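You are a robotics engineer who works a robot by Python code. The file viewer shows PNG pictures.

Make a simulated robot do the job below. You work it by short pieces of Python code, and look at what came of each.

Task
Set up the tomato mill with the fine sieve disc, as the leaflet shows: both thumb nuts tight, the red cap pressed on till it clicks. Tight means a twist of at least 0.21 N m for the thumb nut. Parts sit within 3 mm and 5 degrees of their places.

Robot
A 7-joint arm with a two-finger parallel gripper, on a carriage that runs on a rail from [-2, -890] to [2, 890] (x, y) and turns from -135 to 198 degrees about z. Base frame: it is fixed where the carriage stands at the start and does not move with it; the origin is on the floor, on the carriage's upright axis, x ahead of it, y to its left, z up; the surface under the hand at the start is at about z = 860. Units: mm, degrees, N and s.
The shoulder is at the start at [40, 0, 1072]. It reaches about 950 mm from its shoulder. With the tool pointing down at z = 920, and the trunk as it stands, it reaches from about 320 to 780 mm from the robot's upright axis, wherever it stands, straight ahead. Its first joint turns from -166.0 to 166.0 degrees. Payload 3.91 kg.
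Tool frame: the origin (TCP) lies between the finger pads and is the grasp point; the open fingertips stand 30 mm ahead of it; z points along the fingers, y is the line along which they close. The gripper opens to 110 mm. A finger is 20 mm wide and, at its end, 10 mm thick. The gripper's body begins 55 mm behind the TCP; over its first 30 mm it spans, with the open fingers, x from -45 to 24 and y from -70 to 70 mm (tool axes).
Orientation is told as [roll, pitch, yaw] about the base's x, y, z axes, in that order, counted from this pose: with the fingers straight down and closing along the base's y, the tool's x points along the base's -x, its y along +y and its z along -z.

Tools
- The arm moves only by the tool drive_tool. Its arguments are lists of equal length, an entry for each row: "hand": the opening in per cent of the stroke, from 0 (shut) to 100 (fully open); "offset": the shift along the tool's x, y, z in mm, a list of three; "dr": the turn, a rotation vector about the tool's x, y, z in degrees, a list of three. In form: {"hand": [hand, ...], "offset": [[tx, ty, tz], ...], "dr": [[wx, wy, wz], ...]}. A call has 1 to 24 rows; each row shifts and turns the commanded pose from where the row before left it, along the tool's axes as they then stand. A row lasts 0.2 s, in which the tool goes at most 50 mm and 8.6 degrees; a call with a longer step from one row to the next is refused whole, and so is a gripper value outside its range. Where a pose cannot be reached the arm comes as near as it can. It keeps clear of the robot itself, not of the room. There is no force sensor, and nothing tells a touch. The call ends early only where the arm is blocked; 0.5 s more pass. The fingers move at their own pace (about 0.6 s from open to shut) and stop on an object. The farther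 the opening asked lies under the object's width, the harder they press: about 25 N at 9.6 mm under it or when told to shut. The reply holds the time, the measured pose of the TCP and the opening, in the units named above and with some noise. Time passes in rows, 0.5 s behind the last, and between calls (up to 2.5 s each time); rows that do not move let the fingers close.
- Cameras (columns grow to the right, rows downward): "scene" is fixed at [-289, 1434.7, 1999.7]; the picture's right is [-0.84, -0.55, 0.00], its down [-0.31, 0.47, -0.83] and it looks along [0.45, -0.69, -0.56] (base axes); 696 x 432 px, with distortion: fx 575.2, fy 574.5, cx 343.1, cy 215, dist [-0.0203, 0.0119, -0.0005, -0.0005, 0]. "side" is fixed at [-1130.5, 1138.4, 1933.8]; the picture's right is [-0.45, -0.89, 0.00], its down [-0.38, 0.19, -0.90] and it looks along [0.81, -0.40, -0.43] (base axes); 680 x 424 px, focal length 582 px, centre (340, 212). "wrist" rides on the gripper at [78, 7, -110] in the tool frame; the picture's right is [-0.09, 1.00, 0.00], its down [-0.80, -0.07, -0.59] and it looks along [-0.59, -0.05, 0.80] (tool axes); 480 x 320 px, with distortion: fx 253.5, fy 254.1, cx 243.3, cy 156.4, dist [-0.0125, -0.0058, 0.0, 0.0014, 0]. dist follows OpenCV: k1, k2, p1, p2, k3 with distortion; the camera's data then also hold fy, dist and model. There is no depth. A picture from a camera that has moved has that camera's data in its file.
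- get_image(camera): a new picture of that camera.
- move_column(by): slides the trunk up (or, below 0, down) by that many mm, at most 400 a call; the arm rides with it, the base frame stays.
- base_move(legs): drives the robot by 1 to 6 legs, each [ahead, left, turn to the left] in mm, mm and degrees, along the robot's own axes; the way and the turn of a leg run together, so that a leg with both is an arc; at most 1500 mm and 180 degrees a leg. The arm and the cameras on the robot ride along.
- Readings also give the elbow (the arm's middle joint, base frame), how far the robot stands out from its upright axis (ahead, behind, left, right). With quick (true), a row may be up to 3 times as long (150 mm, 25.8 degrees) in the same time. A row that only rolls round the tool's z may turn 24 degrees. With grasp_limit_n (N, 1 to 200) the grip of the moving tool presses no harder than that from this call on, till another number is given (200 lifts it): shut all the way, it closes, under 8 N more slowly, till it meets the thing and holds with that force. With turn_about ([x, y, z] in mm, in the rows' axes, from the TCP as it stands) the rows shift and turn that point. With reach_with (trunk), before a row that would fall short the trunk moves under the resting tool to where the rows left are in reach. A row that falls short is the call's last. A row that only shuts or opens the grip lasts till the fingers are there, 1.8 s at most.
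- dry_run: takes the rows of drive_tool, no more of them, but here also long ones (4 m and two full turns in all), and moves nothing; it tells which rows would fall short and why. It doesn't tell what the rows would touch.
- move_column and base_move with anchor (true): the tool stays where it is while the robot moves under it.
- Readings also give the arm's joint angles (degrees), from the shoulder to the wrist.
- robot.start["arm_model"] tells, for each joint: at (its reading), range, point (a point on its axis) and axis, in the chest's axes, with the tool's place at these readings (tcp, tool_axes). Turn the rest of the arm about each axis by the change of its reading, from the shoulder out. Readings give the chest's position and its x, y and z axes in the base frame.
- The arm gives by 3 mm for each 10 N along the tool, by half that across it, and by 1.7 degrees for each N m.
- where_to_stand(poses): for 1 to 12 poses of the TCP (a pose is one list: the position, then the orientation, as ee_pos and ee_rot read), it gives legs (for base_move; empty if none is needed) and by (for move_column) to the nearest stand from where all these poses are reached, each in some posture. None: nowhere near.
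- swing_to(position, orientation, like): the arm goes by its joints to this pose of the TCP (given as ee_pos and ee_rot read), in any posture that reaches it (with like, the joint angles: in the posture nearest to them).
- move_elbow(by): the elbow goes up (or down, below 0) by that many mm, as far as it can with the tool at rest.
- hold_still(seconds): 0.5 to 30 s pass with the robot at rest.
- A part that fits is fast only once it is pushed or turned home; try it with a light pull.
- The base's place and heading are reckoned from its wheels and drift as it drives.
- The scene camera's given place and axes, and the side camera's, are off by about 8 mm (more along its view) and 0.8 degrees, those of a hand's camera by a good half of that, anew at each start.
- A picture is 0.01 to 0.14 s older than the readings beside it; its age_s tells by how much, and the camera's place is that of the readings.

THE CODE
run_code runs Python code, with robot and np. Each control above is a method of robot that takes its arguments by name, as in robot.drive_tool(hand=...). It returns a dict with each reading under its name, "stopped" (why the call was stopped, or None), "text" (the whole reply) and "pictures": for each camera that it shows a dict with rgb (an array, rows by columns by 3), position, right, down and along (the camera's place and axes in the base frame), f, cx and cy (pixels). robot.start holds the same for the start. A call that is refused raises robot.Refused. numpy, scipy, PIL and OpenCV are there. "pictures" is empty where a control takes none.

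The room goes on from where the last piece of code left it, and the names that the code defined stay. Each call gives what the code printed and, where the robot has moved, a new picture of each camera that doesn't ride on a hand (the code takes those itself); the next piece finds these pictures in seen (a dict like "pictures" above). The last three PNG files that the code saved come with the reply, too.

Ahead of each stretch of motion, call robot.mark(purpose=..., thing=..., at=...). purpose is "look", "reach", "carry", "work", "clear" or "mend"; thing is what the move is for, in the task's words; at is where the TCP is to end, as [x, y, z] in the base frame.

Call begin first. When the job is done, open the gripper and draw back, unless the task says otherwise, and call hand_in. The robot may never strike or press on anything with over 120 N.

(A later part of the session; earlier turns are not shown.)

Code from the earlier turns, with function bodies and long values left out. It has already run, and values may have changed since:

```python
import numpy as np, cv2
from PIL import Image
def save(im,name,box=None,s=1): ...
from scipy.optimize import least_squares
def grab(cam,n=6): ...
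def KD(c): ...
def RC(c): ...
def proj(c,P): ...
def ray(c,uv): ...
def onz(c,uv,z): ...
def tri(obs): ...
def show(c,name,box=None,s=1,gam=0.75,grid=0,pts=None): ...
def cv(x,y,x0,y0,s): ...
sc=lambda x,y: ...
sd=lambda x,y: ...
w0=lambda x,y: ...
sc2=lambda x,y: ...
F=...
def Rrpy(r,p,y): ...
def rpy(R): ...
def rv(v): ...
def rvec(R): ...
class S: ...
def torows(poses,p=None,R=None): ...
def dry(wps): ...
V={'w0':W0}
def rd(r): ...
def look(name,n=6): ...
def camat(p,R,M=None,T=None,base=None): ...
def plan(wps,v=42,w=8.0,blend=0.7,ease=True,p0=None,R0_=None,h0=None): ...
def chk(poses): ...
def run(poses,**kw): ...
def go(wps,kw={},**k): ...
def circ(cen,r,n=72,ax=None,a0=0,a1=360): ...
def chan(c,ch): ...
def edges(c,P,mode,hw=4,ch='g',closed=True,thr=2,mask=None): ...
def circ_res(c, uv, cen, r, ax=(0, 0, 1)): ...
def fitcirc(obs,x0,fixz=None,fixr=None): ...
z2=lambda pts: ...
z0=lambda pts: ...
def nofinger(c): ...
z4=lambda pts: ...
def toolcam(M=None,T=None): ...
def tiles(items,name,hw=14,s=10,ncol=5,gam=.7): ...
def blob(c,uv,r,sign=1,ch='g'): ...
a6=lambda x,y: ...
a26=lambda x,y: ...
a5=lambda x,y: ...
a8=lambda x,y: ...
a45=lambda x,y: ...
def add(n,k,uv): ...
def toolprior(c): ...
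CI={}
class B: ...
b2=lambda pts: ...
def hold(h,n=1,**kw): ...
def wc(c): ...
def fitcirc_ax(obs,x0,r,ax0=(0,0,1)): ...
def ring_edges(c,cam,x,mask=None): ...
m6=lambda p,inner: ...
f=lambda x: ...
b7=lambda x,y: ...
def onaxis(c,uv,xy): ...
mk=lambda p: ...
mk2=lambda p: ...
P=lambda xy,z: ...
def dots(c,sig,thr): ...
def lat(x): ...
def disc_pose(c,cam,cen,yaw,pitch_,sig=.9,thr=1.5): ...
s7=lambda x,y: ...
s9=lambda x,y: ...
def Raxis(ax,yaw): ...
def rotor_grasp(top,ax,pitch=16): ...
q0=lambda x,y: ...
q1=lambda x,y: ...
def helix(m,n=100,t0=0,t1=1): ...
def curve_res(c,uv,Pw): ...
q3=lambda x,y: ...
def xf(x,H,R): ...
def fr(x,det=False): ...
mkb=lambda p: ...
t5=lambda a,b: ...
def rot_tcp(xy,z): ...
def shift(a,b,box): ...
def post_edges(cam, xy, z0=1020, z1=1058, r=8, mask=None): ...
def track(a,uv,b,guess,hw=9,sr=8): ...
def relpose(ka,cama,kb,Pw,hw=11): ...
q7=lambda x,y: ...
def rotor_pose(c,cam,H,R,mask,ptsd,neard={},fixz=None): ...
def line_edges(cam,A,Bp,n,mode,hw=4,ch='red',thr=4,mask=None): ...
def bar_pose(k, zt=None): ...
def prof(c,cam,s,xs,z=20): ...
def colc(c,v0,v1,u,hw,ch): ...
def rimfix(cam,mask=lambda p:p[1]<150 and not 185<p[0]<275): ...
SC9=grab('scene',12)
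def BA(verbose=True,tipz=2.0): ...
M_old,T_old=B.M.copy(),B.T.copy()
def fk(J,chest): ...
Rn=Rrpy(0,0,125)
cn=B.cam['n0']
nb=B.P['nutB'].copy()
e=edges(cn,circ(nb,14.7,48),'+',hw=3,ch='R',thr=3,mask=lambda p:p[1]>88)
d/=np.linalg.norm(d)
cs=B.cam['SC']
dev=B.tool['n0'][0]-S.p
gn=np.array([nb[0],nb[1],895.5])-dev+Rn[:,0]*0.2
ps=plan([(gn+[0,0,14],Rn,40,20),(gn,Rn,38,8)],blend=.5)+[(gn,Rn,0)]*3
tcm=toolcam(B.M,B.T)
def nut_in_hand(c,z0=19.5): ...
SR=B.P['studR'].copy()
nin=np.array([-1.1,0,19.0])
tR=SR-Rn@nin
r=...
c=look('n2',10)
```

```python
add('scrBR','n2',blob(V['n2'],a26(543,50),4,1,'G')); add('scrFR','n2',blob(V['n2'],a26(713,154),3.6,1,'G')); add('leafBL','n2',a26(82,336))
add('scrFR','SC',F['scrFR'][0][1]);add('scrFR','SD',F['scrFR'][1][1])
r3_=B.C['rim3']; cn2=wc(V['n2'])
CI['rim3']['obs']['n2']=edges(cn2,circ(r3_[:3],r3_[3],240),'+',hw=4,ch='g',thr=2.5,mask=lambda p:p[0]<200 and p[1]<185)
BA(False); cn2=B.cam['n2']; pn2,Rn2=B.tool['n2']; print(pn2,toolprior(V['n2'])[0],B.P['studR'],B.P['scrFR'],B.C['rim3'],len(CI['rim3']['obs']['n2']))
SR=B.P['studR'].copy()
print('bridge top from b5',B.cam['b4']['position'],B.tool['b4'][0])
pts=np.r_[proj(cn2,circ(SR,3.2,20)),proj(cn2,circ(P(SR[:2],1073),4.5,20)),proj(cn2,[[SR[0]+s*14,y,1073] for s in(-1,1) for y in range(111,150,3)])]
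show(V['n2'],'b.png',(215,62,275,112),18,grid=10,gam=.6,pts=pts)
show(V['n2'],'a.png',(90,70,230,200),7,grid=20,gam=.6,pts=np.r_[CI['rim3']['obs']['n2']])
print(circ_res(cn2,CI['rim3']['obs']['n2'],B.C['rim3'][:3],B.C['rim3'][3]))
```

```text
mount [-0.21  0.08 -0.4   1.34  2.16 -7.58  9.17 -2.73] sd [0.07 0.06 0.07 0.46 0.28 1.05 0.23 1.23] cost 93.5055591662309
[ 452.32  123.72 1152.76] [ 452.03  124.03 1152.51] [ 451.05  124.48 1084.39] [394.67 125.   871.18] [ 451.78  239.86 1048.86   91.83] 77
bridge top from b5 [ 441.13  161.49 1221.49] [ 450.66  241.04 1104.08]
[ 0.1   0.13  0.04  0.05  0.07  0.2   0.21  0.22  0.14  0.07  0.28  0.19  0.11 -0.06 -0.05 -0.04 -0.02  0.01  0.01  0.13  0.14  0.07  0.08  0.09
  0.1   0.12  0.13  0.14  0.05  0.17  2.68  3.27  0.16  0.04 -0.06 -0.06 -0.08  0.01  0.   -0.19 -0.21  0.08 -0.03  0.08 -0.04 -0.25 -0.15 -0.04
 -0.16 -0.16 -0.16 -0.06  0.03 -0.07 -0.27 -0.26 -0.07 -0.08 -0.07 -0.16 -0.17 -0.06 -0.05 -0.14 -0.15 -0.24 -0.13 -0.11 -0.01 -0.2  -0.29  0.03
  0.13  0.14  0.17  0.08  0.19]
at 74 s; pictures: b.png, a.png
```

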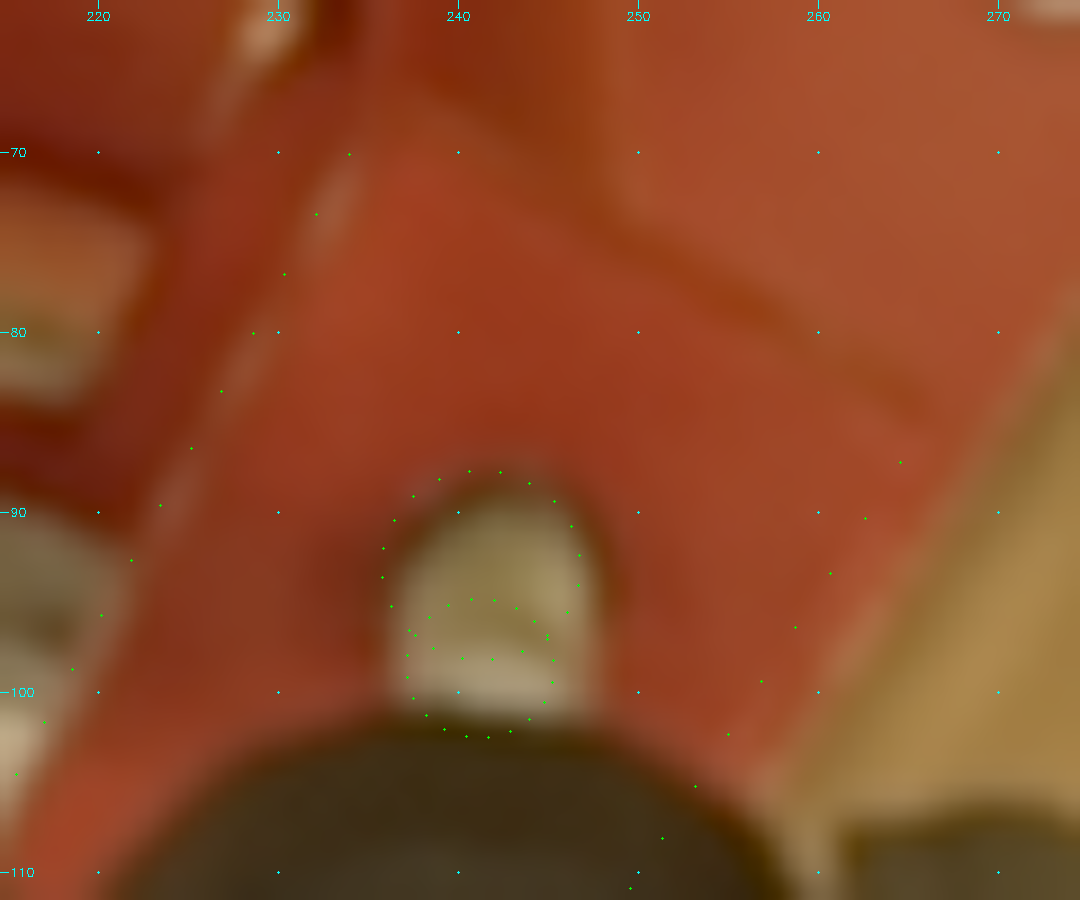

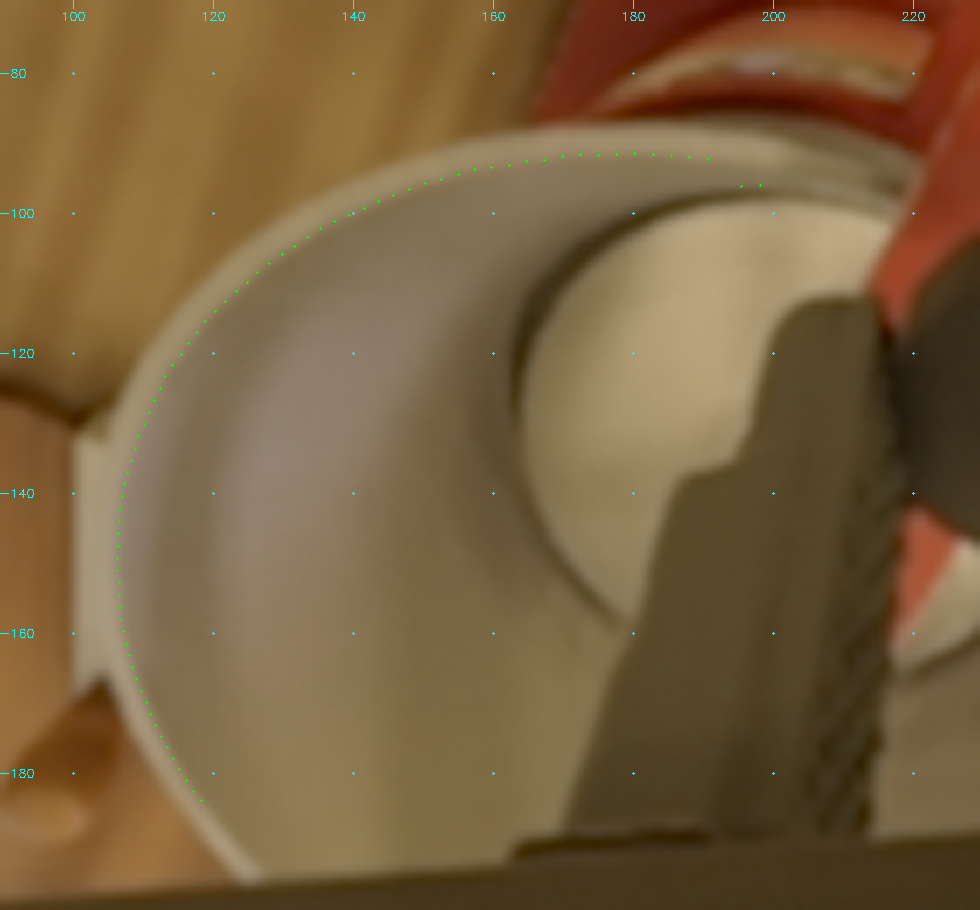

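```python
def fingermask(op):
    m_=np.zeros((320,480),np.uint8)
    for s in(-1,1):
        q=proj(tcm,[[x,s*(op/2+y),z] for x in(-11,12) for y,z in((0,29),(12,29),(19,10),(22,-55),(0,-55))]).astype(np.int32); cv2.fillConvexPoly(m_,cv2.convexHull(q),1)
    cv2.fillPoly(m_,[np.array([[60,196],[410,172],[480,230],[480,320],[0,320],[0,260]])],1)
    cv2.fillConvexPoly(m_,cv2.convexHull(proj(tcm,np.r_[circ([0,0,17],17,20),circ([0,0,33],17,20)]).astype(np.int32)),1)
    return cv2.dilate(m_,np.ones((5,5),np.uint8))
def locate(k,verbose=True,rot=False):
    c=V[k]; p,R=toolprior(c); fm=fingermask(c['rd']['opening']); r3=B.C['rim3']
    def barmask(cam):
        m_=fm.copy(); q=proj(cam,[[451+s*17,y,z] for s in(-1,1) for y in(105,240) for z in(1064,1076)]); q2=proj(cam,[[451+s*17,y,z] for s in(-1,1) for y in(240,374) for z in(1064,1076)])
        for a in(q,q2):
            if np.abs(a).max()<5000: cv2.fillConvexPoly(m_,cv2.convexHull(a.astype(np.int32)),1)
        return m_
    x=np.zeros(6)
    for it,hw in enumerate((5,2.5)):
        cam=camat(p+x[:3],rv(x[3:])@R,B.M,B.T,c); m_=barmask(cam); ok=lambda q:0<=q[1]<320 and 0<=q[0]<480 and not m_[int(q[1]),int(q[0])]
        Pr=circ(r3[:3],r3[3],240); Pr_ok=((Pr-cam['position'])@cam['along'])>40
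        e=edges(cam,Pr,'+',hw=hw,ch='g',thr=2.5,mask=ok); pts=[]
        for n in('scrBR','scrFR','scrFL','scrBL'):
            uv=proj(cam,B.P[n])[0]; dist=np.linalg.norm(cam['position']-B.P[n])
            if 8<uv[0]<472 and 8<uv[1]<200 and ok(uv):
                d=B.P[n]-cam['position']; hid=any(np.hypot(*((cam['position']+d*(z-cam['position'][2])/d[2])[:2]-r3[:2]))<rr for z,rr in((1049,102),(1010,84),(967,78),(930,72)))
                if not hid:
                    b_=blob(c,uv,5*253/dist,1,'G')
                    if np.linalg.norm(b_-uv)<3: pts.append((n,b_))
        def f(x):
            cam=camat(p+x[:3],rv(x[3:])@R,B.M,B.T); r=[x[:3]/(1.5),x[3:]/.08]
            if len(e)>3: r.append(circ_res(cam,e,r3[:3],r3[3])/.25/np.sqrt(max(1,len(e)/20)))
            r+=[(proj(cam,B.P[n])[0]-uv)/.3 for n,uv in pts]; return np.concatenate(r)
        s=least_squares(f,x,loss='soft_l1'); x=s.x
    sd_=np.sqrt(np.diag(np.linalg.inv(s.jac.T@s.jac)))
    if verbose: print(k,'vision',p+x[:3],'sd',sd_[:3],'rot',rpy(rv(x[3:])@R),'| reading',p,'| cmd',c['cmd'][0],'n',len(e),[n for n,_ in pts])
    c['loc']=(p+x[:3],rv(x[3:])@R); return c['loc']
locate('n2')
p0=S.p.copy()+[-1.3,-.4,0]
r=run([(P(p0[:2],z),Rn,0) for z in(1146,1135,1126,1121,1118,1115.5,1113.5,1112)])
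c=look('n3',8); c['loaded']=True; locate('n3'); print(blob(c,[239.6,130.6],6.3,-1,'R'),blob(V['n2'],[239.6,130.6],6.3,-1,'R'))
show(c,'a.png',(190,60,290,165),10,grid=10,gam=.5)
SC9=grab('scene',12); show(SC9,'b.png',(355,165,400,215),18,grid=10)
```

```text
n2 vision [ 452.14  123.23 1153.19] sd [0.27 0.36 0.42] rot [ -0.19   0.14 124.84] | reading [ 452.03  124.03 1152.51] | cmd [ 451.84  123.57 1152.  ] n 83 ['scrBR', 'scrFR']
t 75.9 pos [449.6, 123.3, 1114.8] rot [0.1, 0.0, 124.9] open 27.2 J [132.9, -16.8, 103.7, 102.6, 17.0, 74.0, -158.3] stop None
   cmd [ 450.54  123.17 1112.  ] [  0.   0. 125.] err [-0.94  0.13  2.8 ] [-0.06  0.08 -0.1 ]
n3 vision [ 450.64  123.79 1115.27] sd [0.24 0.4  0.44] rot [ -0.09   0.09 124.93] | reading [ 450.26  123.91 1114.5 ] | cmd [ 450.54  123.17 1112.  ] n 65 ['scrBR', 'scrFR']
[239.77 130.49] [239.71 130.52]
at 76 s; pictures: scene, side, a.png, b.png
```

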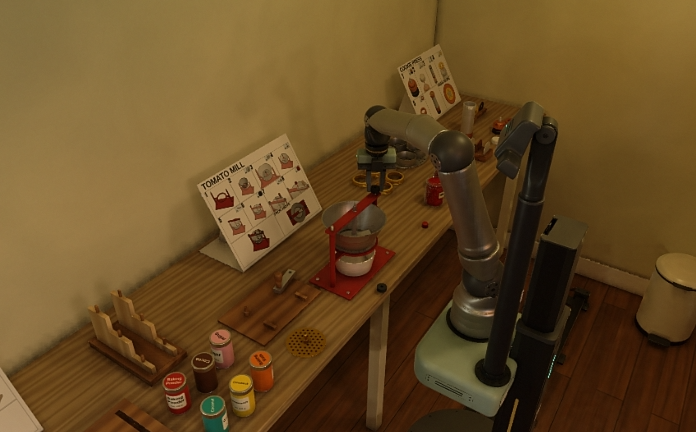

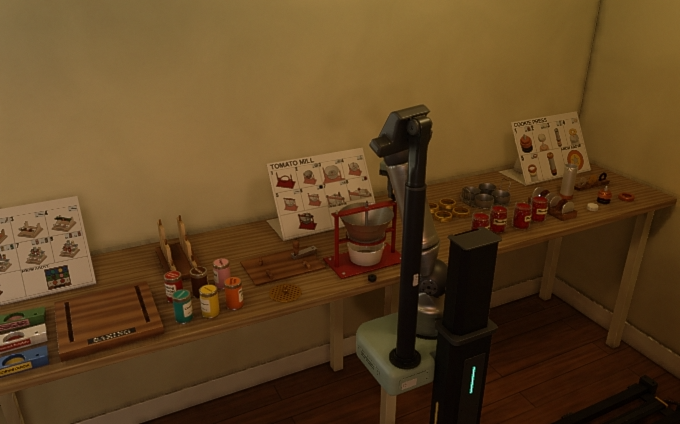

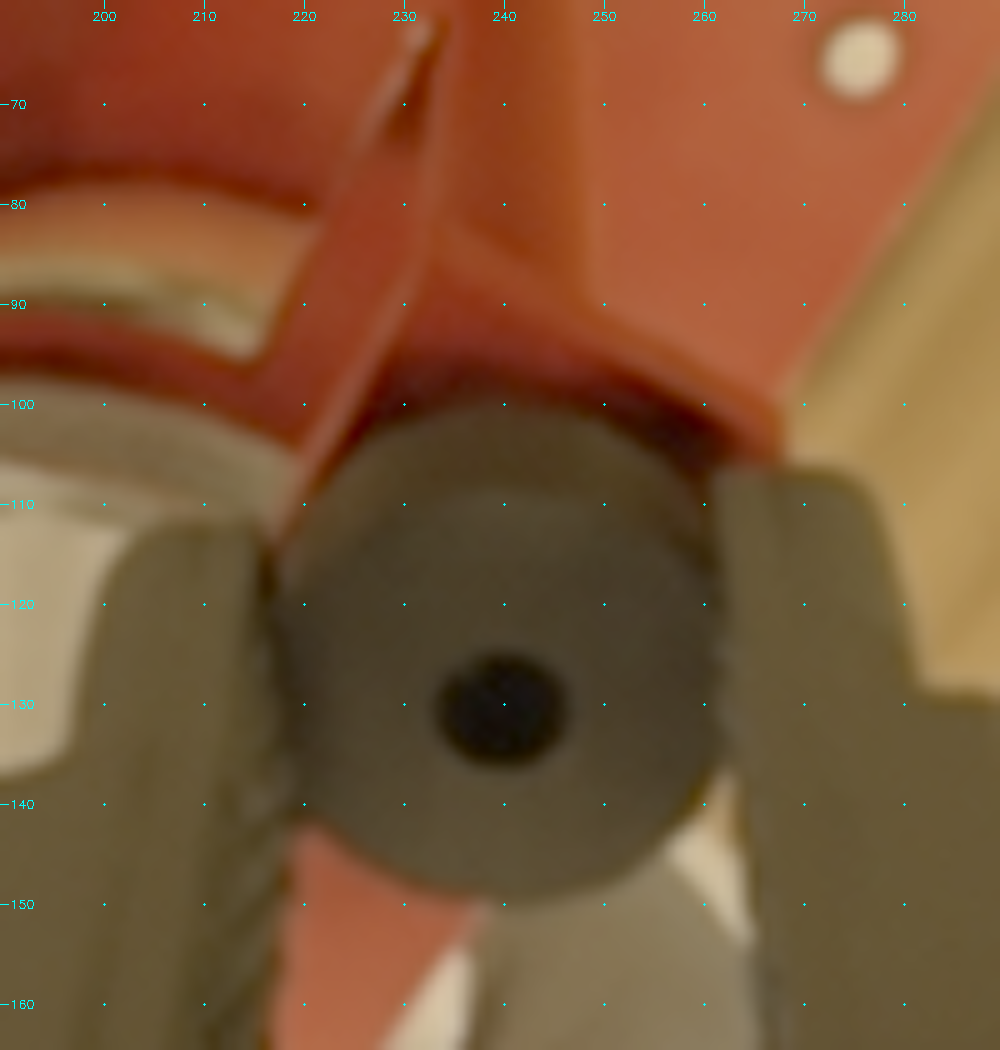

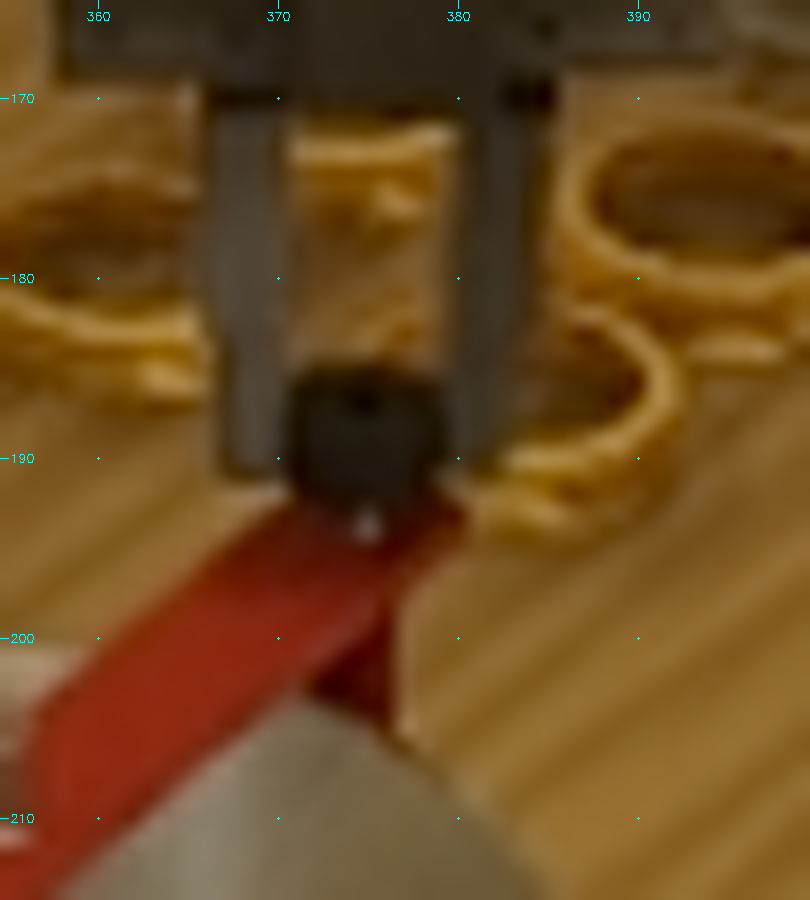

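```python
def roll(total,h,step=23.9,dz=0):
    n=int(np.ceil(abs(total)/step)); return [(S.p+[0,0,dz*(i+1)/n],S.R@rv([0,0,total*(i+1)/n]),h) for i in range(n)]
def runroll(ps,**kw):
    rows=torows(ps)
    rows['offset']=[[0.,0.,0.] if np.linalg.norm(o)<1e-6 else o for o in rows['offset']]
    rows['dr']=[[0.,0.,d[2]] if abs(d[0])+abs(d[1])<1e-6 else d for d in rows['dr']]
    r=robot.drive_tool(**rows,**kw); S.p,S.R,S.h=ps[-1][0].copy(),ps[-1][1].copy(),ps[-1][2]; rd(r)
    print('   cmd',S.p,rpy(S.R),'err',np.array(r['ee_pos'])-S.p,rvec(Rrpy(*r['ee_rot'])@S.R.T),[l for l in r['text'].split('\n') if 'allow' in l])
    if r['stopped']: print(r['text'])
    return r
robot.mark(purpose='work',thing='thumb nut',at=[450.5,123.5,1105])
r=runroll(roll(167,0))
c=look('n4',8); c['loaded']=True; locate('n4'); print(blob(c,[239.6,130.6],6.3,-1,'R'))
show(c,'a.png',s=2.6,grid=40)
SC9=grab('scene',12); show(SC9,'b.png',(355,165,400,215),18,grid=10)
```

```text
t 77.7 pos [449.3, 123.6, 1114.3] rot [0.3, 0.0, -41.9] open 27.2 J [135.0, -54.0, 72.1, 102.7, 51.0, 96.5, -24.1] stop None
   cmd [ 450.54  123.17 1112.  ] [  0.   0. -42.] err [-1.24  0.43  2.3 ] [ 0.22 -0.2   0.1 ] ["joints allow a turn about the tool's z of: [200.0, -190.0]"]
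n4 vision [ 449.65  125.39 1113.11] sd [0.28 0.22 0.43] rot [  0.12  -0.01 -41.89] | reading [ 449.09  123.83 1113.86] | cmd [ 450.54  123.17 1112.  ] n 64 ['scrFR']
[239.36 130.8 ]
at 78 s; pictures: scene, side, a.png, b.png
```

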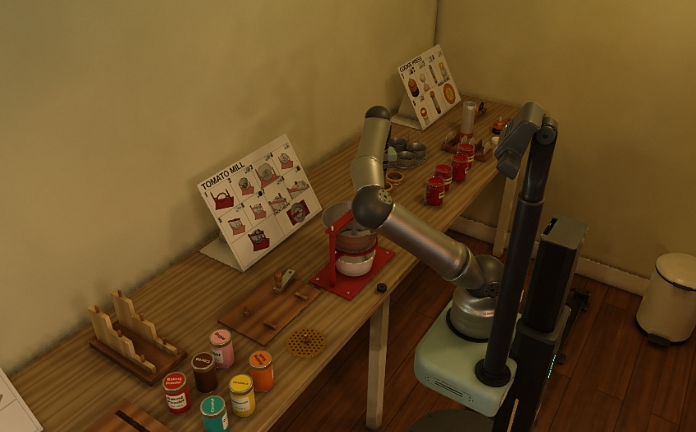

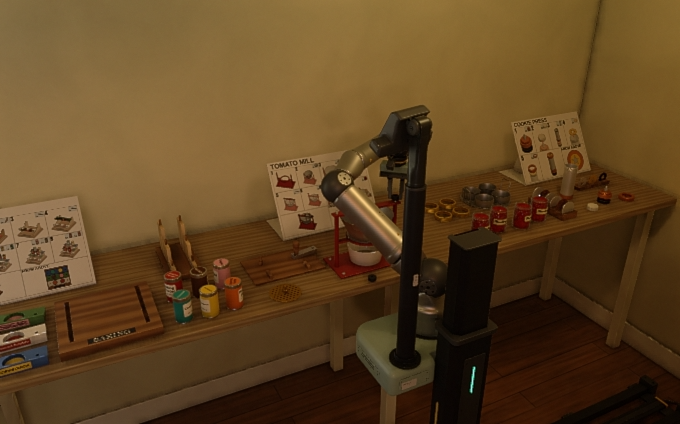

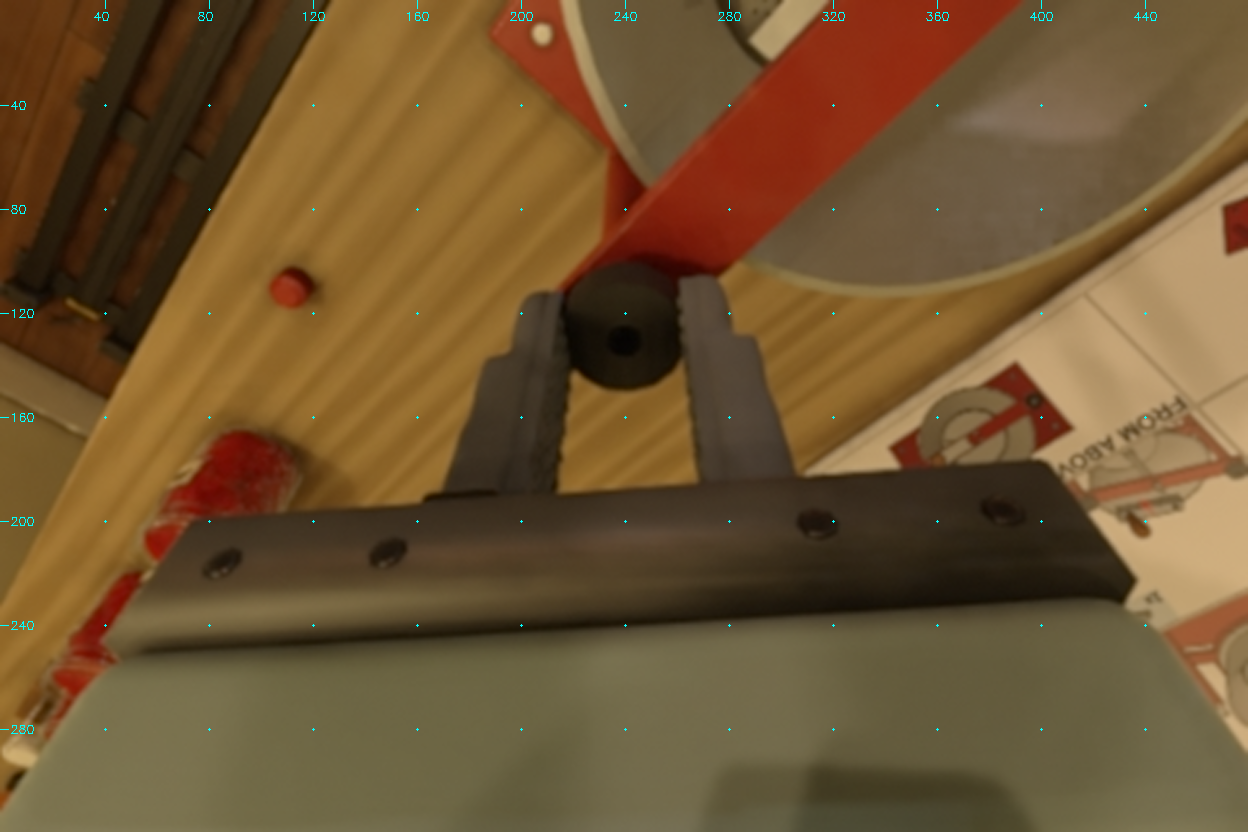

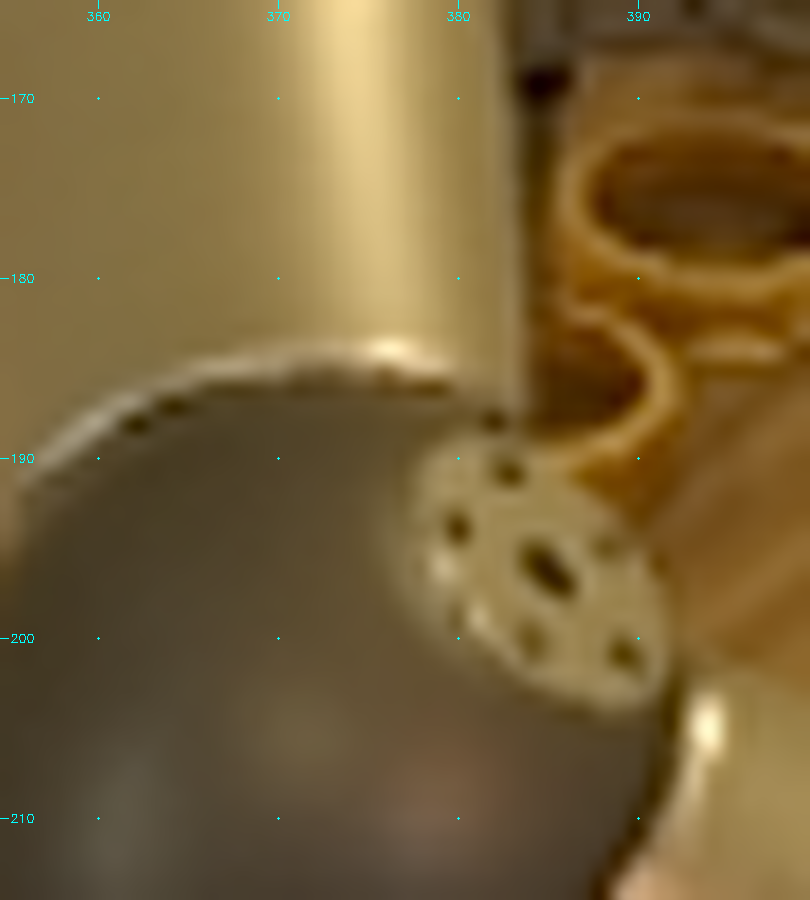

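```python
def screw(total,dz,h=0,dxy=(0,0),step=23.9):
    n=int(np.ceil(abs(total)/step)); d=np.array([dxy[0],dxy[1],dz],float)
    try:
        return runroll([(S.p+d*(i+1)/n,S.R@rv([0,0,total*(i+1)/n]),h) for i in range(n)])
    except robot.Refused as e:
        print('refused',e)
        q=S.p+d; return runroll([(q,S.R.copy(),h)]+[(q,S.R@rv([0,0,total*(i+1)/n]),h) for i in range(n)])
r=screw(188,-2.0,dxy=(-.3,.6))
c=look('n5',8); c['loaded']=True; locate('n5'); print(blob(c,[239.6,130.6],6.3,-1,'R'),r['elbow'])
show(c,'a.png',s=2.6,grid=40)
```

```text
t 79.8 pos [450.8, 124.3, 1112.8] rot [0.0, -0.1, 130.1] open 27.2 J [137.9, -60.8, 67.8, 102.7, 55.8, 102.4, 159.5] stop None
   cmd [ 450.24  123.77 1110.  ] [  0.   0. 130.] err [0.56 0.53 2.8 ] [0.08 0.06 0.1 ] ["joints allow a turn about the tool's z of: [20.0, -360.0]"]
n5 vision [ 450.71  124.2  1113.42] sd [0.21 0.21 0.29] rot [ -0.   -0.  130.1] | reading [ 450.98  123.9  1112.62] | cmd [ 450.24  123.77 1110.  ] n 76 ['scrBR', 'scrFR']
[239.81 130.42] [304.4, 440.1, 1219.2]
at 80 s; pictures: scene, side, a.png
```

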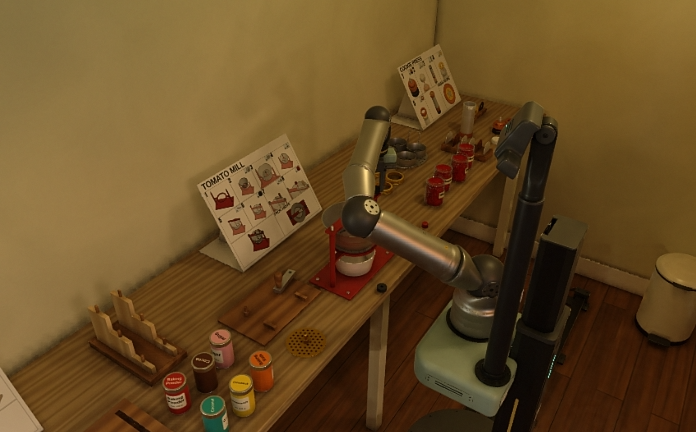

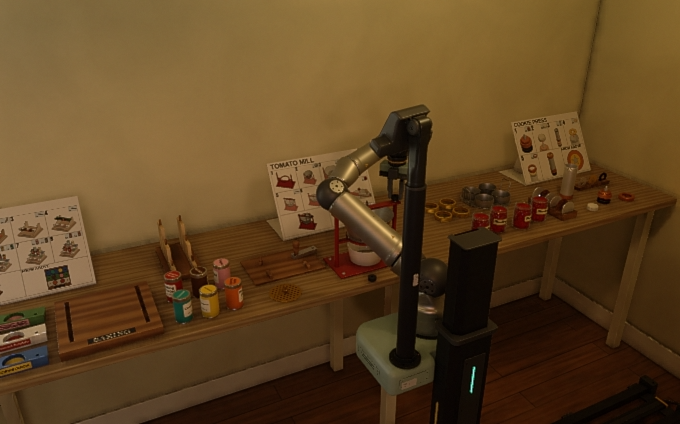

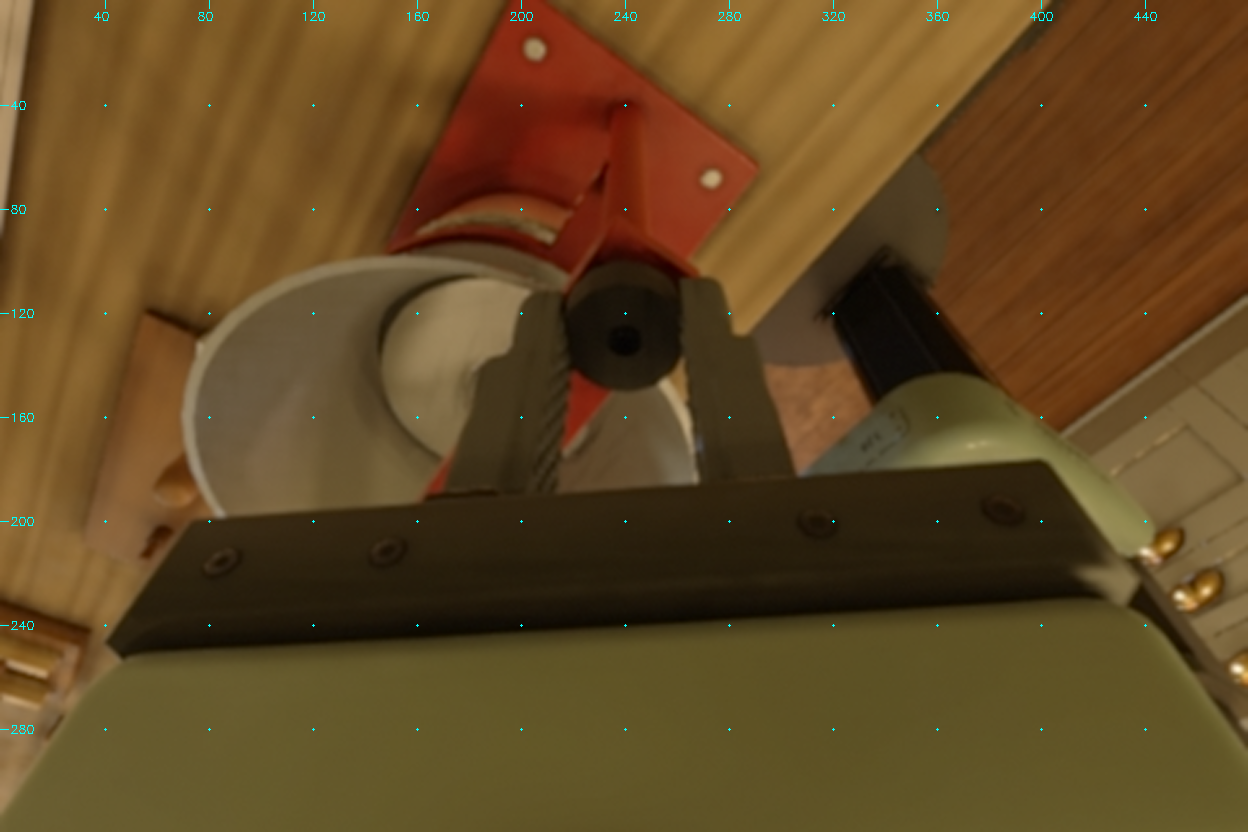

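```python
def rewind(total,cen=None,dz=0,op=40):
    q=S.p.copy()+[0,0,dz]; R=S.R.copy(); ps=[]
    if abs(dz)>.5: ps.append((q.copy(),R,0))
    ps.append((q.copy(),R,op))
    if cen is not None: q=P(cen,q[2])
    n=int(np.ceil(total/23.9)); ps+=[(q,R@rv([0,0,-total*(i+1)/n]),op) for i in range(n)]
    return runroll(ps)
def grip_screw(total,dz,**kw):
    n=int(np.ceil(abs(total)/23.9)); ps=[(S.p.copy(),S.R.copy(),0)]+[(S.p+[0,0,dz*(i+1)/n],S.R@rv([0,0,total*(i+1)/n]),0) for i in range(n)]
    return runroll(ps,**kw)
robot.mark(purpose='work',thing='thumb nut',at=[450.1,124.6,1105])
r=rewind(355,cen=[450.0,124.6],dz=2.6)
c=look('n6',6); locate('n6'); h=blob(c,[239.6,130],6.3,-1,'R'); print(h,onz(tcm,h,19),r['elbow'])
show(c,'a.png',(170,60,310,180),8,grid=10,gam=.5)
```

```text
t 83.8 pos [449.7, 125.6, 1112.6] rot [0.1, -0.1, 125.0] open 44.0 J [142.0, -10.8, 118.2, 102.8, 10.0, 72.4, -151.4] stop None
   cmd [ 450.   124.6 1112.6] [  0.   0. 125.] err [-0.3  1.   0. ] [0.02 0.14 0.  ] ["joints allow a turn about the tool's z of: [360.0, -20.0]"]
n6 vision [ 450.34  125.68 1113.72] sd [0.19 0.16 0.28] rot [  0.    -0.01 124.96] | reading [ 450.34  125.18 1112.63] | cmd [ 450.   124.6 1112.6] n 75 ['scrBR', 'scrFR']
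[240.59 128.33] [ 0.39  0.69 19.  ] [130.7, 275.2, 1389.1]
at 84 s; pictures: scene, side, a.png
```

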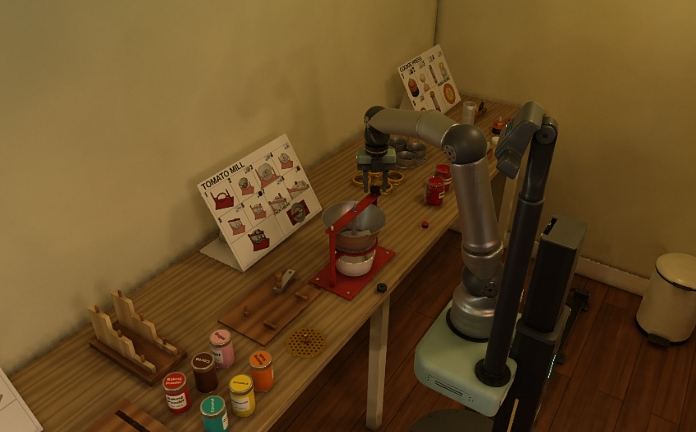

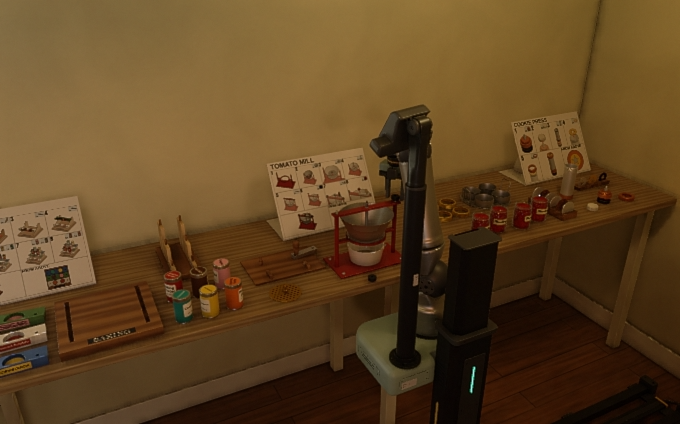

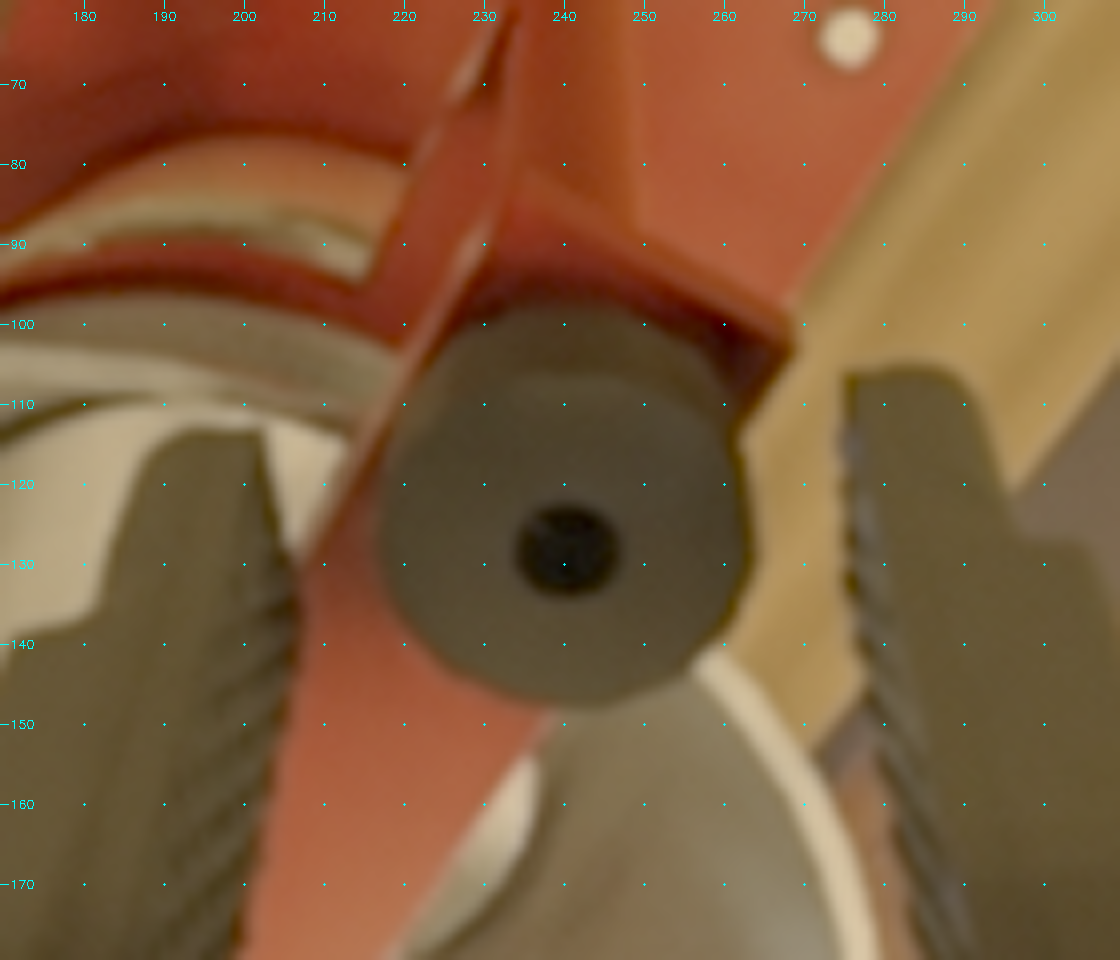

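```python
def grip_screw(total,dz,dxy=(0,0),**kw):
    q=S.p+[dxy[0],dxy[1],0]; n=int(np.ceil(abs(total)/23.9))
    ps=[(q,S.R.copy(),S.h)]*(1 if np.hypot(*dxy)>0.2 and False else 0)+[(q,S.R.copy(),0)]*(2 if np.hypot(*dxy)>0 else 1)+[(q+[0,0,dz*(i+1)/n],S.R@rv([0,0,total*(i+1)/n]),0) for i in range(n)]
    return runroll(ps,**kw)
r=grip_screw(357,-2.4,dxy=(-.3,-.6))
c=look('n7',6); c['loaded']=True; locate('n7'); h=blob(c,[239.6,129],6.3,-1,'R'); print(h,onz(tcm,h,19),r['elbow'])
show(c,'a.png',(170,60,310,180),8,grid=10,gam=.5)
```

```text
t 87.9 pos [449.6, 124.6, 1112.7] rot [0.2, 0.1, 127.7] open 27.1 J [137.6, -60.7, 67.9, 102.9, 55.6, 102.1, 162.0] stop None
   cmd [ 449.7  124.  1110.2] [  0.   0. 128.] err [-0.1  0.6  2.5] [-0.2  0.1 -0.3] ["joints allow a turn about the tool's z of: [10.0, -360.0]"]
n7 vision [ 450.03  125.15 1112.22] sd [0.2  0.26 0.32] rot [  0.12   0.06 127.7 ] | reading [ 449.61  125.05 1111.65] | cmd [ 449.7  124.  1110.2] n 71 ['scrBR', 'scrFR']
[239.67 129.71] [-0.53  0.02 19.  ] [303.0, 441.9, 1221.5]
at 88 s; pictures: scene, side, a.png
```

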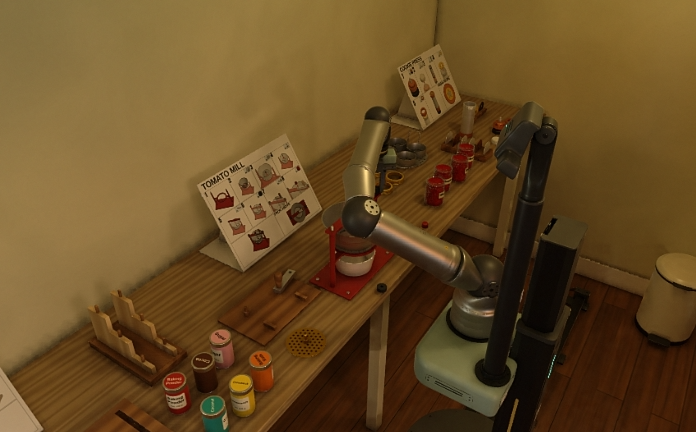

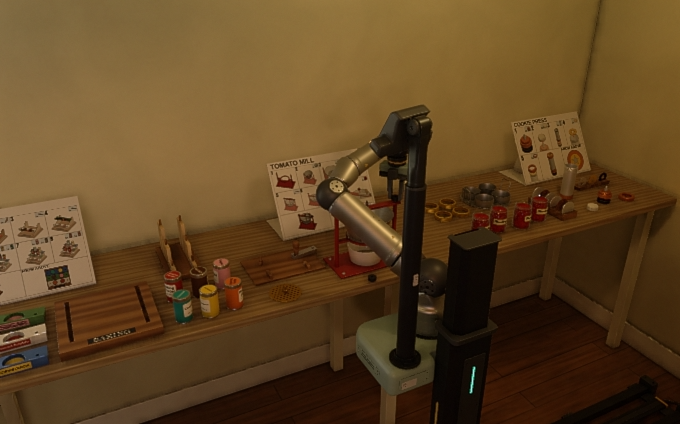

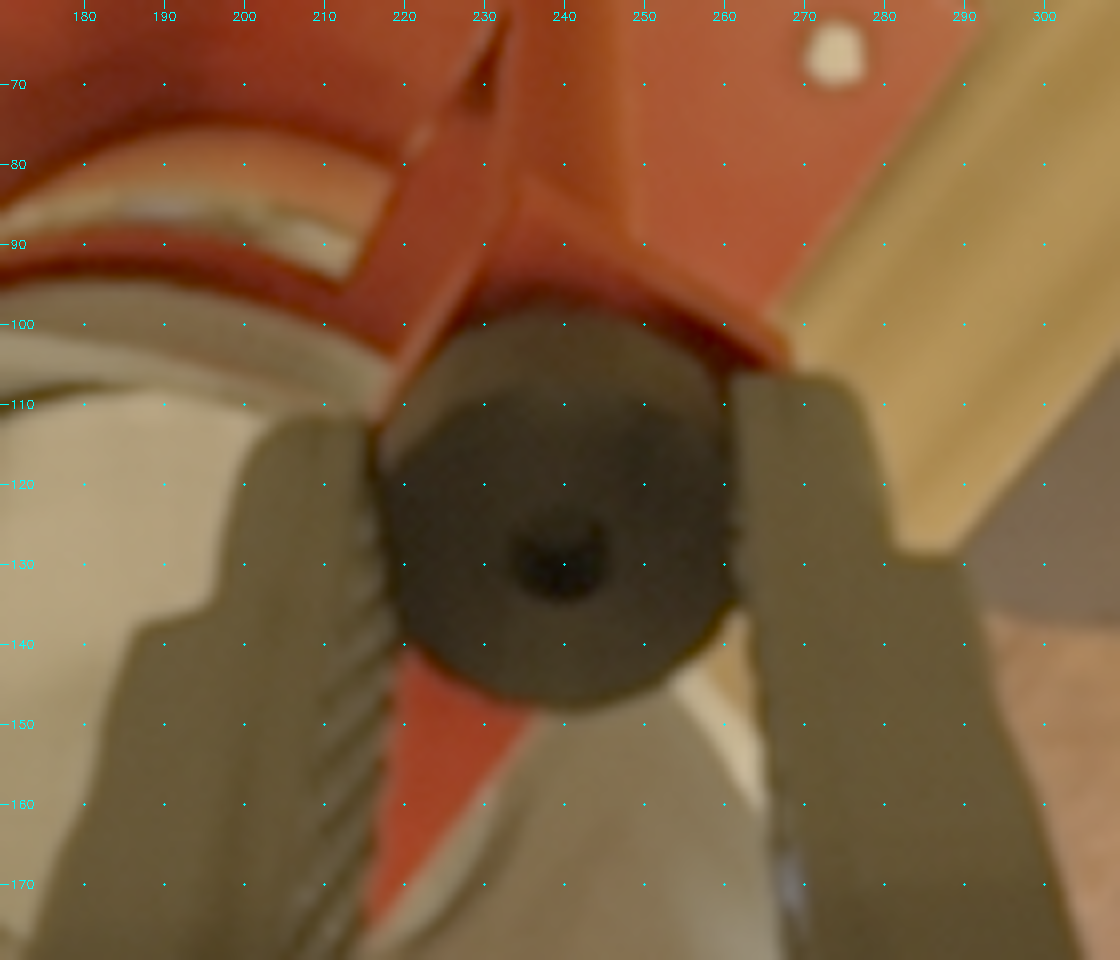

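```python
a=onz(tcm,[240,108.7],19); b_=onz(tcm,[240,150.2],19); print('top near/far',a,b_,'bottom z',onaxis(tcm,[240,101.2],a[:2]))
# bridge top height in the present calibration
cb=B.cam['b4']; print('bridge: tool z at seat',locate('b5')[0],'hole in tool',[onz(tcm,proj(toolcam(M_old,T_old),[1.1,.13,20])[0],z) for z in(16,17)])
ZH=[]
def cycle(name,dz=-1.45,tot=357,pre=0.):
    rewind(357,dz=pre)
    r=grip_screw(tot,dz)
    c=look(name,6); c['loaded']=True; p,R=locate(name); ZH.append(p[2]); return c
S.pre=0
c=cycle('n8',pre=1.2)
c=cycle('n9',pre=0)
show(c,'a.png',(170,60,310,180),8,grid=10,gam=.5)
```

```text
top near/far [13.61  1.67 19.  ] [-15.98  -1.36  19.  ] bottom z [13.62  1.61 29.52]
b5 vision [ 450.87  241.2  1089.71] sd [0.11 0.14 0.09] rot [ 0.11 -0.2  89.62] | reading [ 450.33  241.15 1089.3 ] | cmd [ 449.85  240.75 1087.5 ] n 88 []
bridge: tool z at seat [ 450.87  241.2  1089.71] hole in tool [array([ 2.16,  0.19, 16.  ]), array([ 1.59,  0.12, 17.  ])]
t 91.9 pos [449.6, 124.1, 1111.1] rot [0.2, -0.1, 125.0] open 44.0 J [143.0, -10.4, 119.3, 103.0, 9.5, 72.2, -151.4] stop None
   cmd [ 449.7  124.  1111.4] [  0.   0. 125.] err [-0.1  0.1 -0.3] [-0.03  0.22  0.  ] ["joints allow a turn about the tool's z of: [360.0, -20.0]"]
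t 95.7 pos [451.5, 124.9, 1110.6] rot [0.2, 0.1, 127.9] open 27.1 J [137.6, -61.0, 68.0, 103.2, 55.9, 101.9, 161.7] stop None
   cmd [ 449.7   124.   1109.95] [  0.   0. 128.] err [1.8  0.9  0.65] [-0.2  0.1 -0.1] ["joints allow a turn about the tool's z of: [10.0, -360.0]"]
n8 vision [ 450.38  124.58 1110.54] sd [0.2  0.24 0.32] rot [  0.08   0.19 127.89] | reading [ 450.69  124.15 1109.71] | cmd [ 449.7   124.   1109.95] n 70 ['scrBR', 'scrFR']
t 99.6 pos [451.5, 125.1, 1110.4] rot [0.0, -0.2, 124.9] open 44.1 J [143.1, -10.8, 119.4, 103.1, 9.9, 72.0, -151.4] stop None
   cmd [ 449.7   124.   1109.95] [  0.   0. 125.] err [1.8  1.1  0.45] [ 0.16  0.11 -0.1 ] ["joints allow a turn about the tool's z of: [360.0, -20.0]"]
t 103.5 pos [450.6, 124.1, 1108.2] rot [0.1, 0.1, 128.0] open 27.3 J [138.0, -61.9, 67.5, 103.4, 56.5, 102.5, 161.0] stop None
   cmd [ 449.7  124.  1108.5] [  0.   0. 128.] err [ 0.9  0.1 -0.3] [-0.14  0.02 -0.  ] ["joints allow a turn about the tool's z of: [10.0, -360.0]"]
n9 vision [ 450.36  124.61 1109.22] sd [0.2  0.24 0.31] rot [  0.07   0.15 127.98] | reading [ 450.2   124.56 1108.5 ] | cmd [ 449.7  124.  1108.5] n 69 ['scrBR', 'scrFR']
at 104 s; pictures: scene, side, a.png
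```

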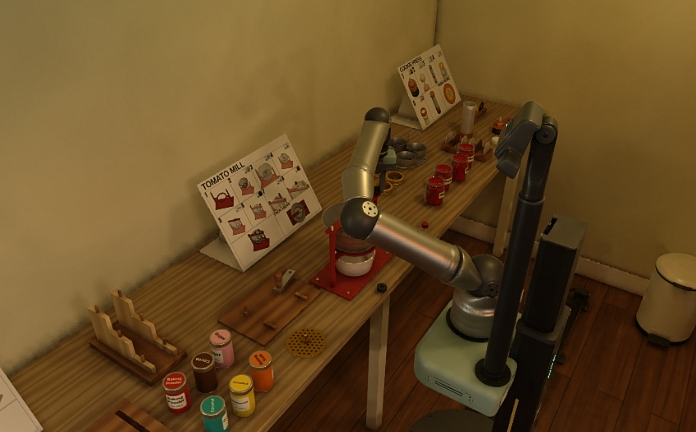

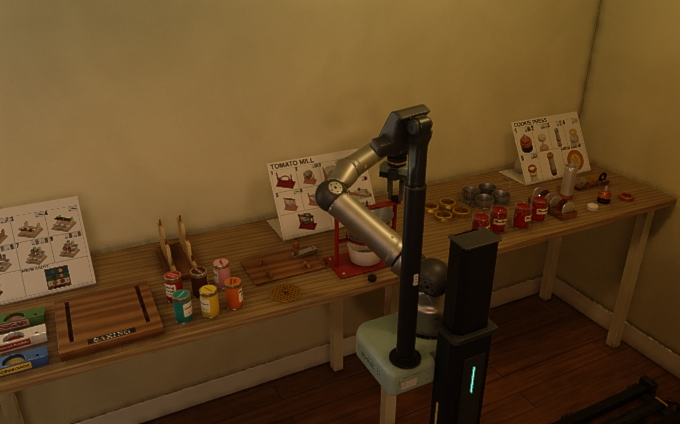

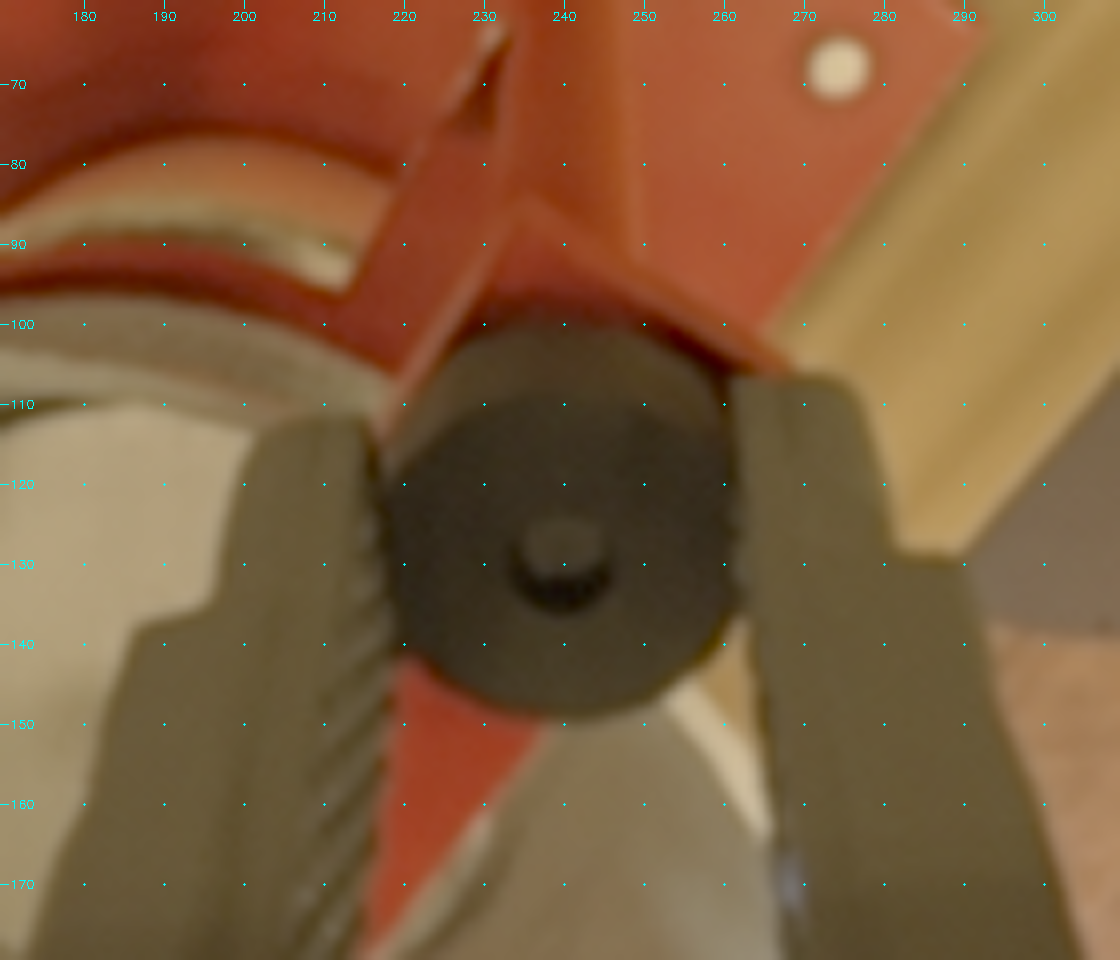

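```python
c=cycle('n10',dz=-1.3)
c=cycle('n11',dz=-1.3)
print(ZH)
ims=[]
for k in('n7','n8','n9','n10','n11'):
    show(V[k],'t.png',(210,80,272,160),5,gam=.45); ims.append(np.array(Image.open('t.png')))
Image.fromarray(np.hstack(ims)).save('a.png')
```

```text
t 107.4 pos [449.6, 124.3, 1108.8] rot [0.1, 0.0, 125.2] open 44.1 J [142.3, -11.1, 118.4, 103.3, 10.1, 71.7, -152.0] stop None
   cmd [ 449.7  124.  1108.5] [  0.   0. 125.] err [-0.1  0.3  0.3] [-0.06  0.08  0.2 ] ["joints allow a turn about the tool's z of: [360.0, -20.0]"]
t 111.3 pos [448.9, 124.7, 1107.8] rot [0.0, 0.1, 128.3] open 28.1 J [138.2, -62.5, 67.0, 103.6, 57.1, 103.1, 160.2] stop None
   cmd [ 449.7  124.  1107.2] [  0.   0. 128.] err [-0.8  0.7  0.6] [-0.08 -0.06  0.3 ] ["joints allow a turn about the tool's z of: [10.0, -360.0]"]
n10 vision [ 449.96  124.92 1107.74] sd [0.2  0.23 0.31] rot [ -0.19   0.15 128.32] | reading [ 449.71  124.87 1107.91] | cmd [ 449.7  124.  1107.2] n 71 ['scrBR', 'scrFR']
t 115.2 pos [449.4, 123.9, 1105.9] rot [0.1, 0.0, 125.2] open 44.2 J [142.2, -11.2, 118.2, 103.6, 10.2, 71.5, -152.0] stop None
   cmd [ 449.7  124.  1107.2] [  0.   0. 125.] err [-0.3 -0.1 -1.3] [-0.06  0.08  0.2 ] ["joints allow a turn about the tool's z of: [360.0, -20.0]"]
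t 119.1 pos [450.4, 125.0, 1106.4] rot [-0.1, 0.2, 128.4] open 27.8 J [137.5, -61.1, 68.3, 103.9, 56.1, 101.4, 161.0] stop None
   cmd [ 449.7  124.  1105.9] [  0.   0. 128.] err [0.7 1.  0.5] [-0.1 -0.2  0.4] ["joints allow a turn about the tool's z of: [10.0, -360.0]"]
n11 vision [ 449.89  124.83 1105.91] sd [0.19 0.22 0.29] rot [ -0.17   0.21 128.41] | reading [ 449.92  124.91 1105.74] | cmd [ 449.7  124.  1105.9] n 72 ['scrBR', 'scrFR']
[np.float64(1110.537888294725), np.float64(1109.2177244144284), np.float64(1107.7423178099527), np.float64(1105.9101078021843)]
at 119 s; pictures: scene, side, t.png, a.png
```

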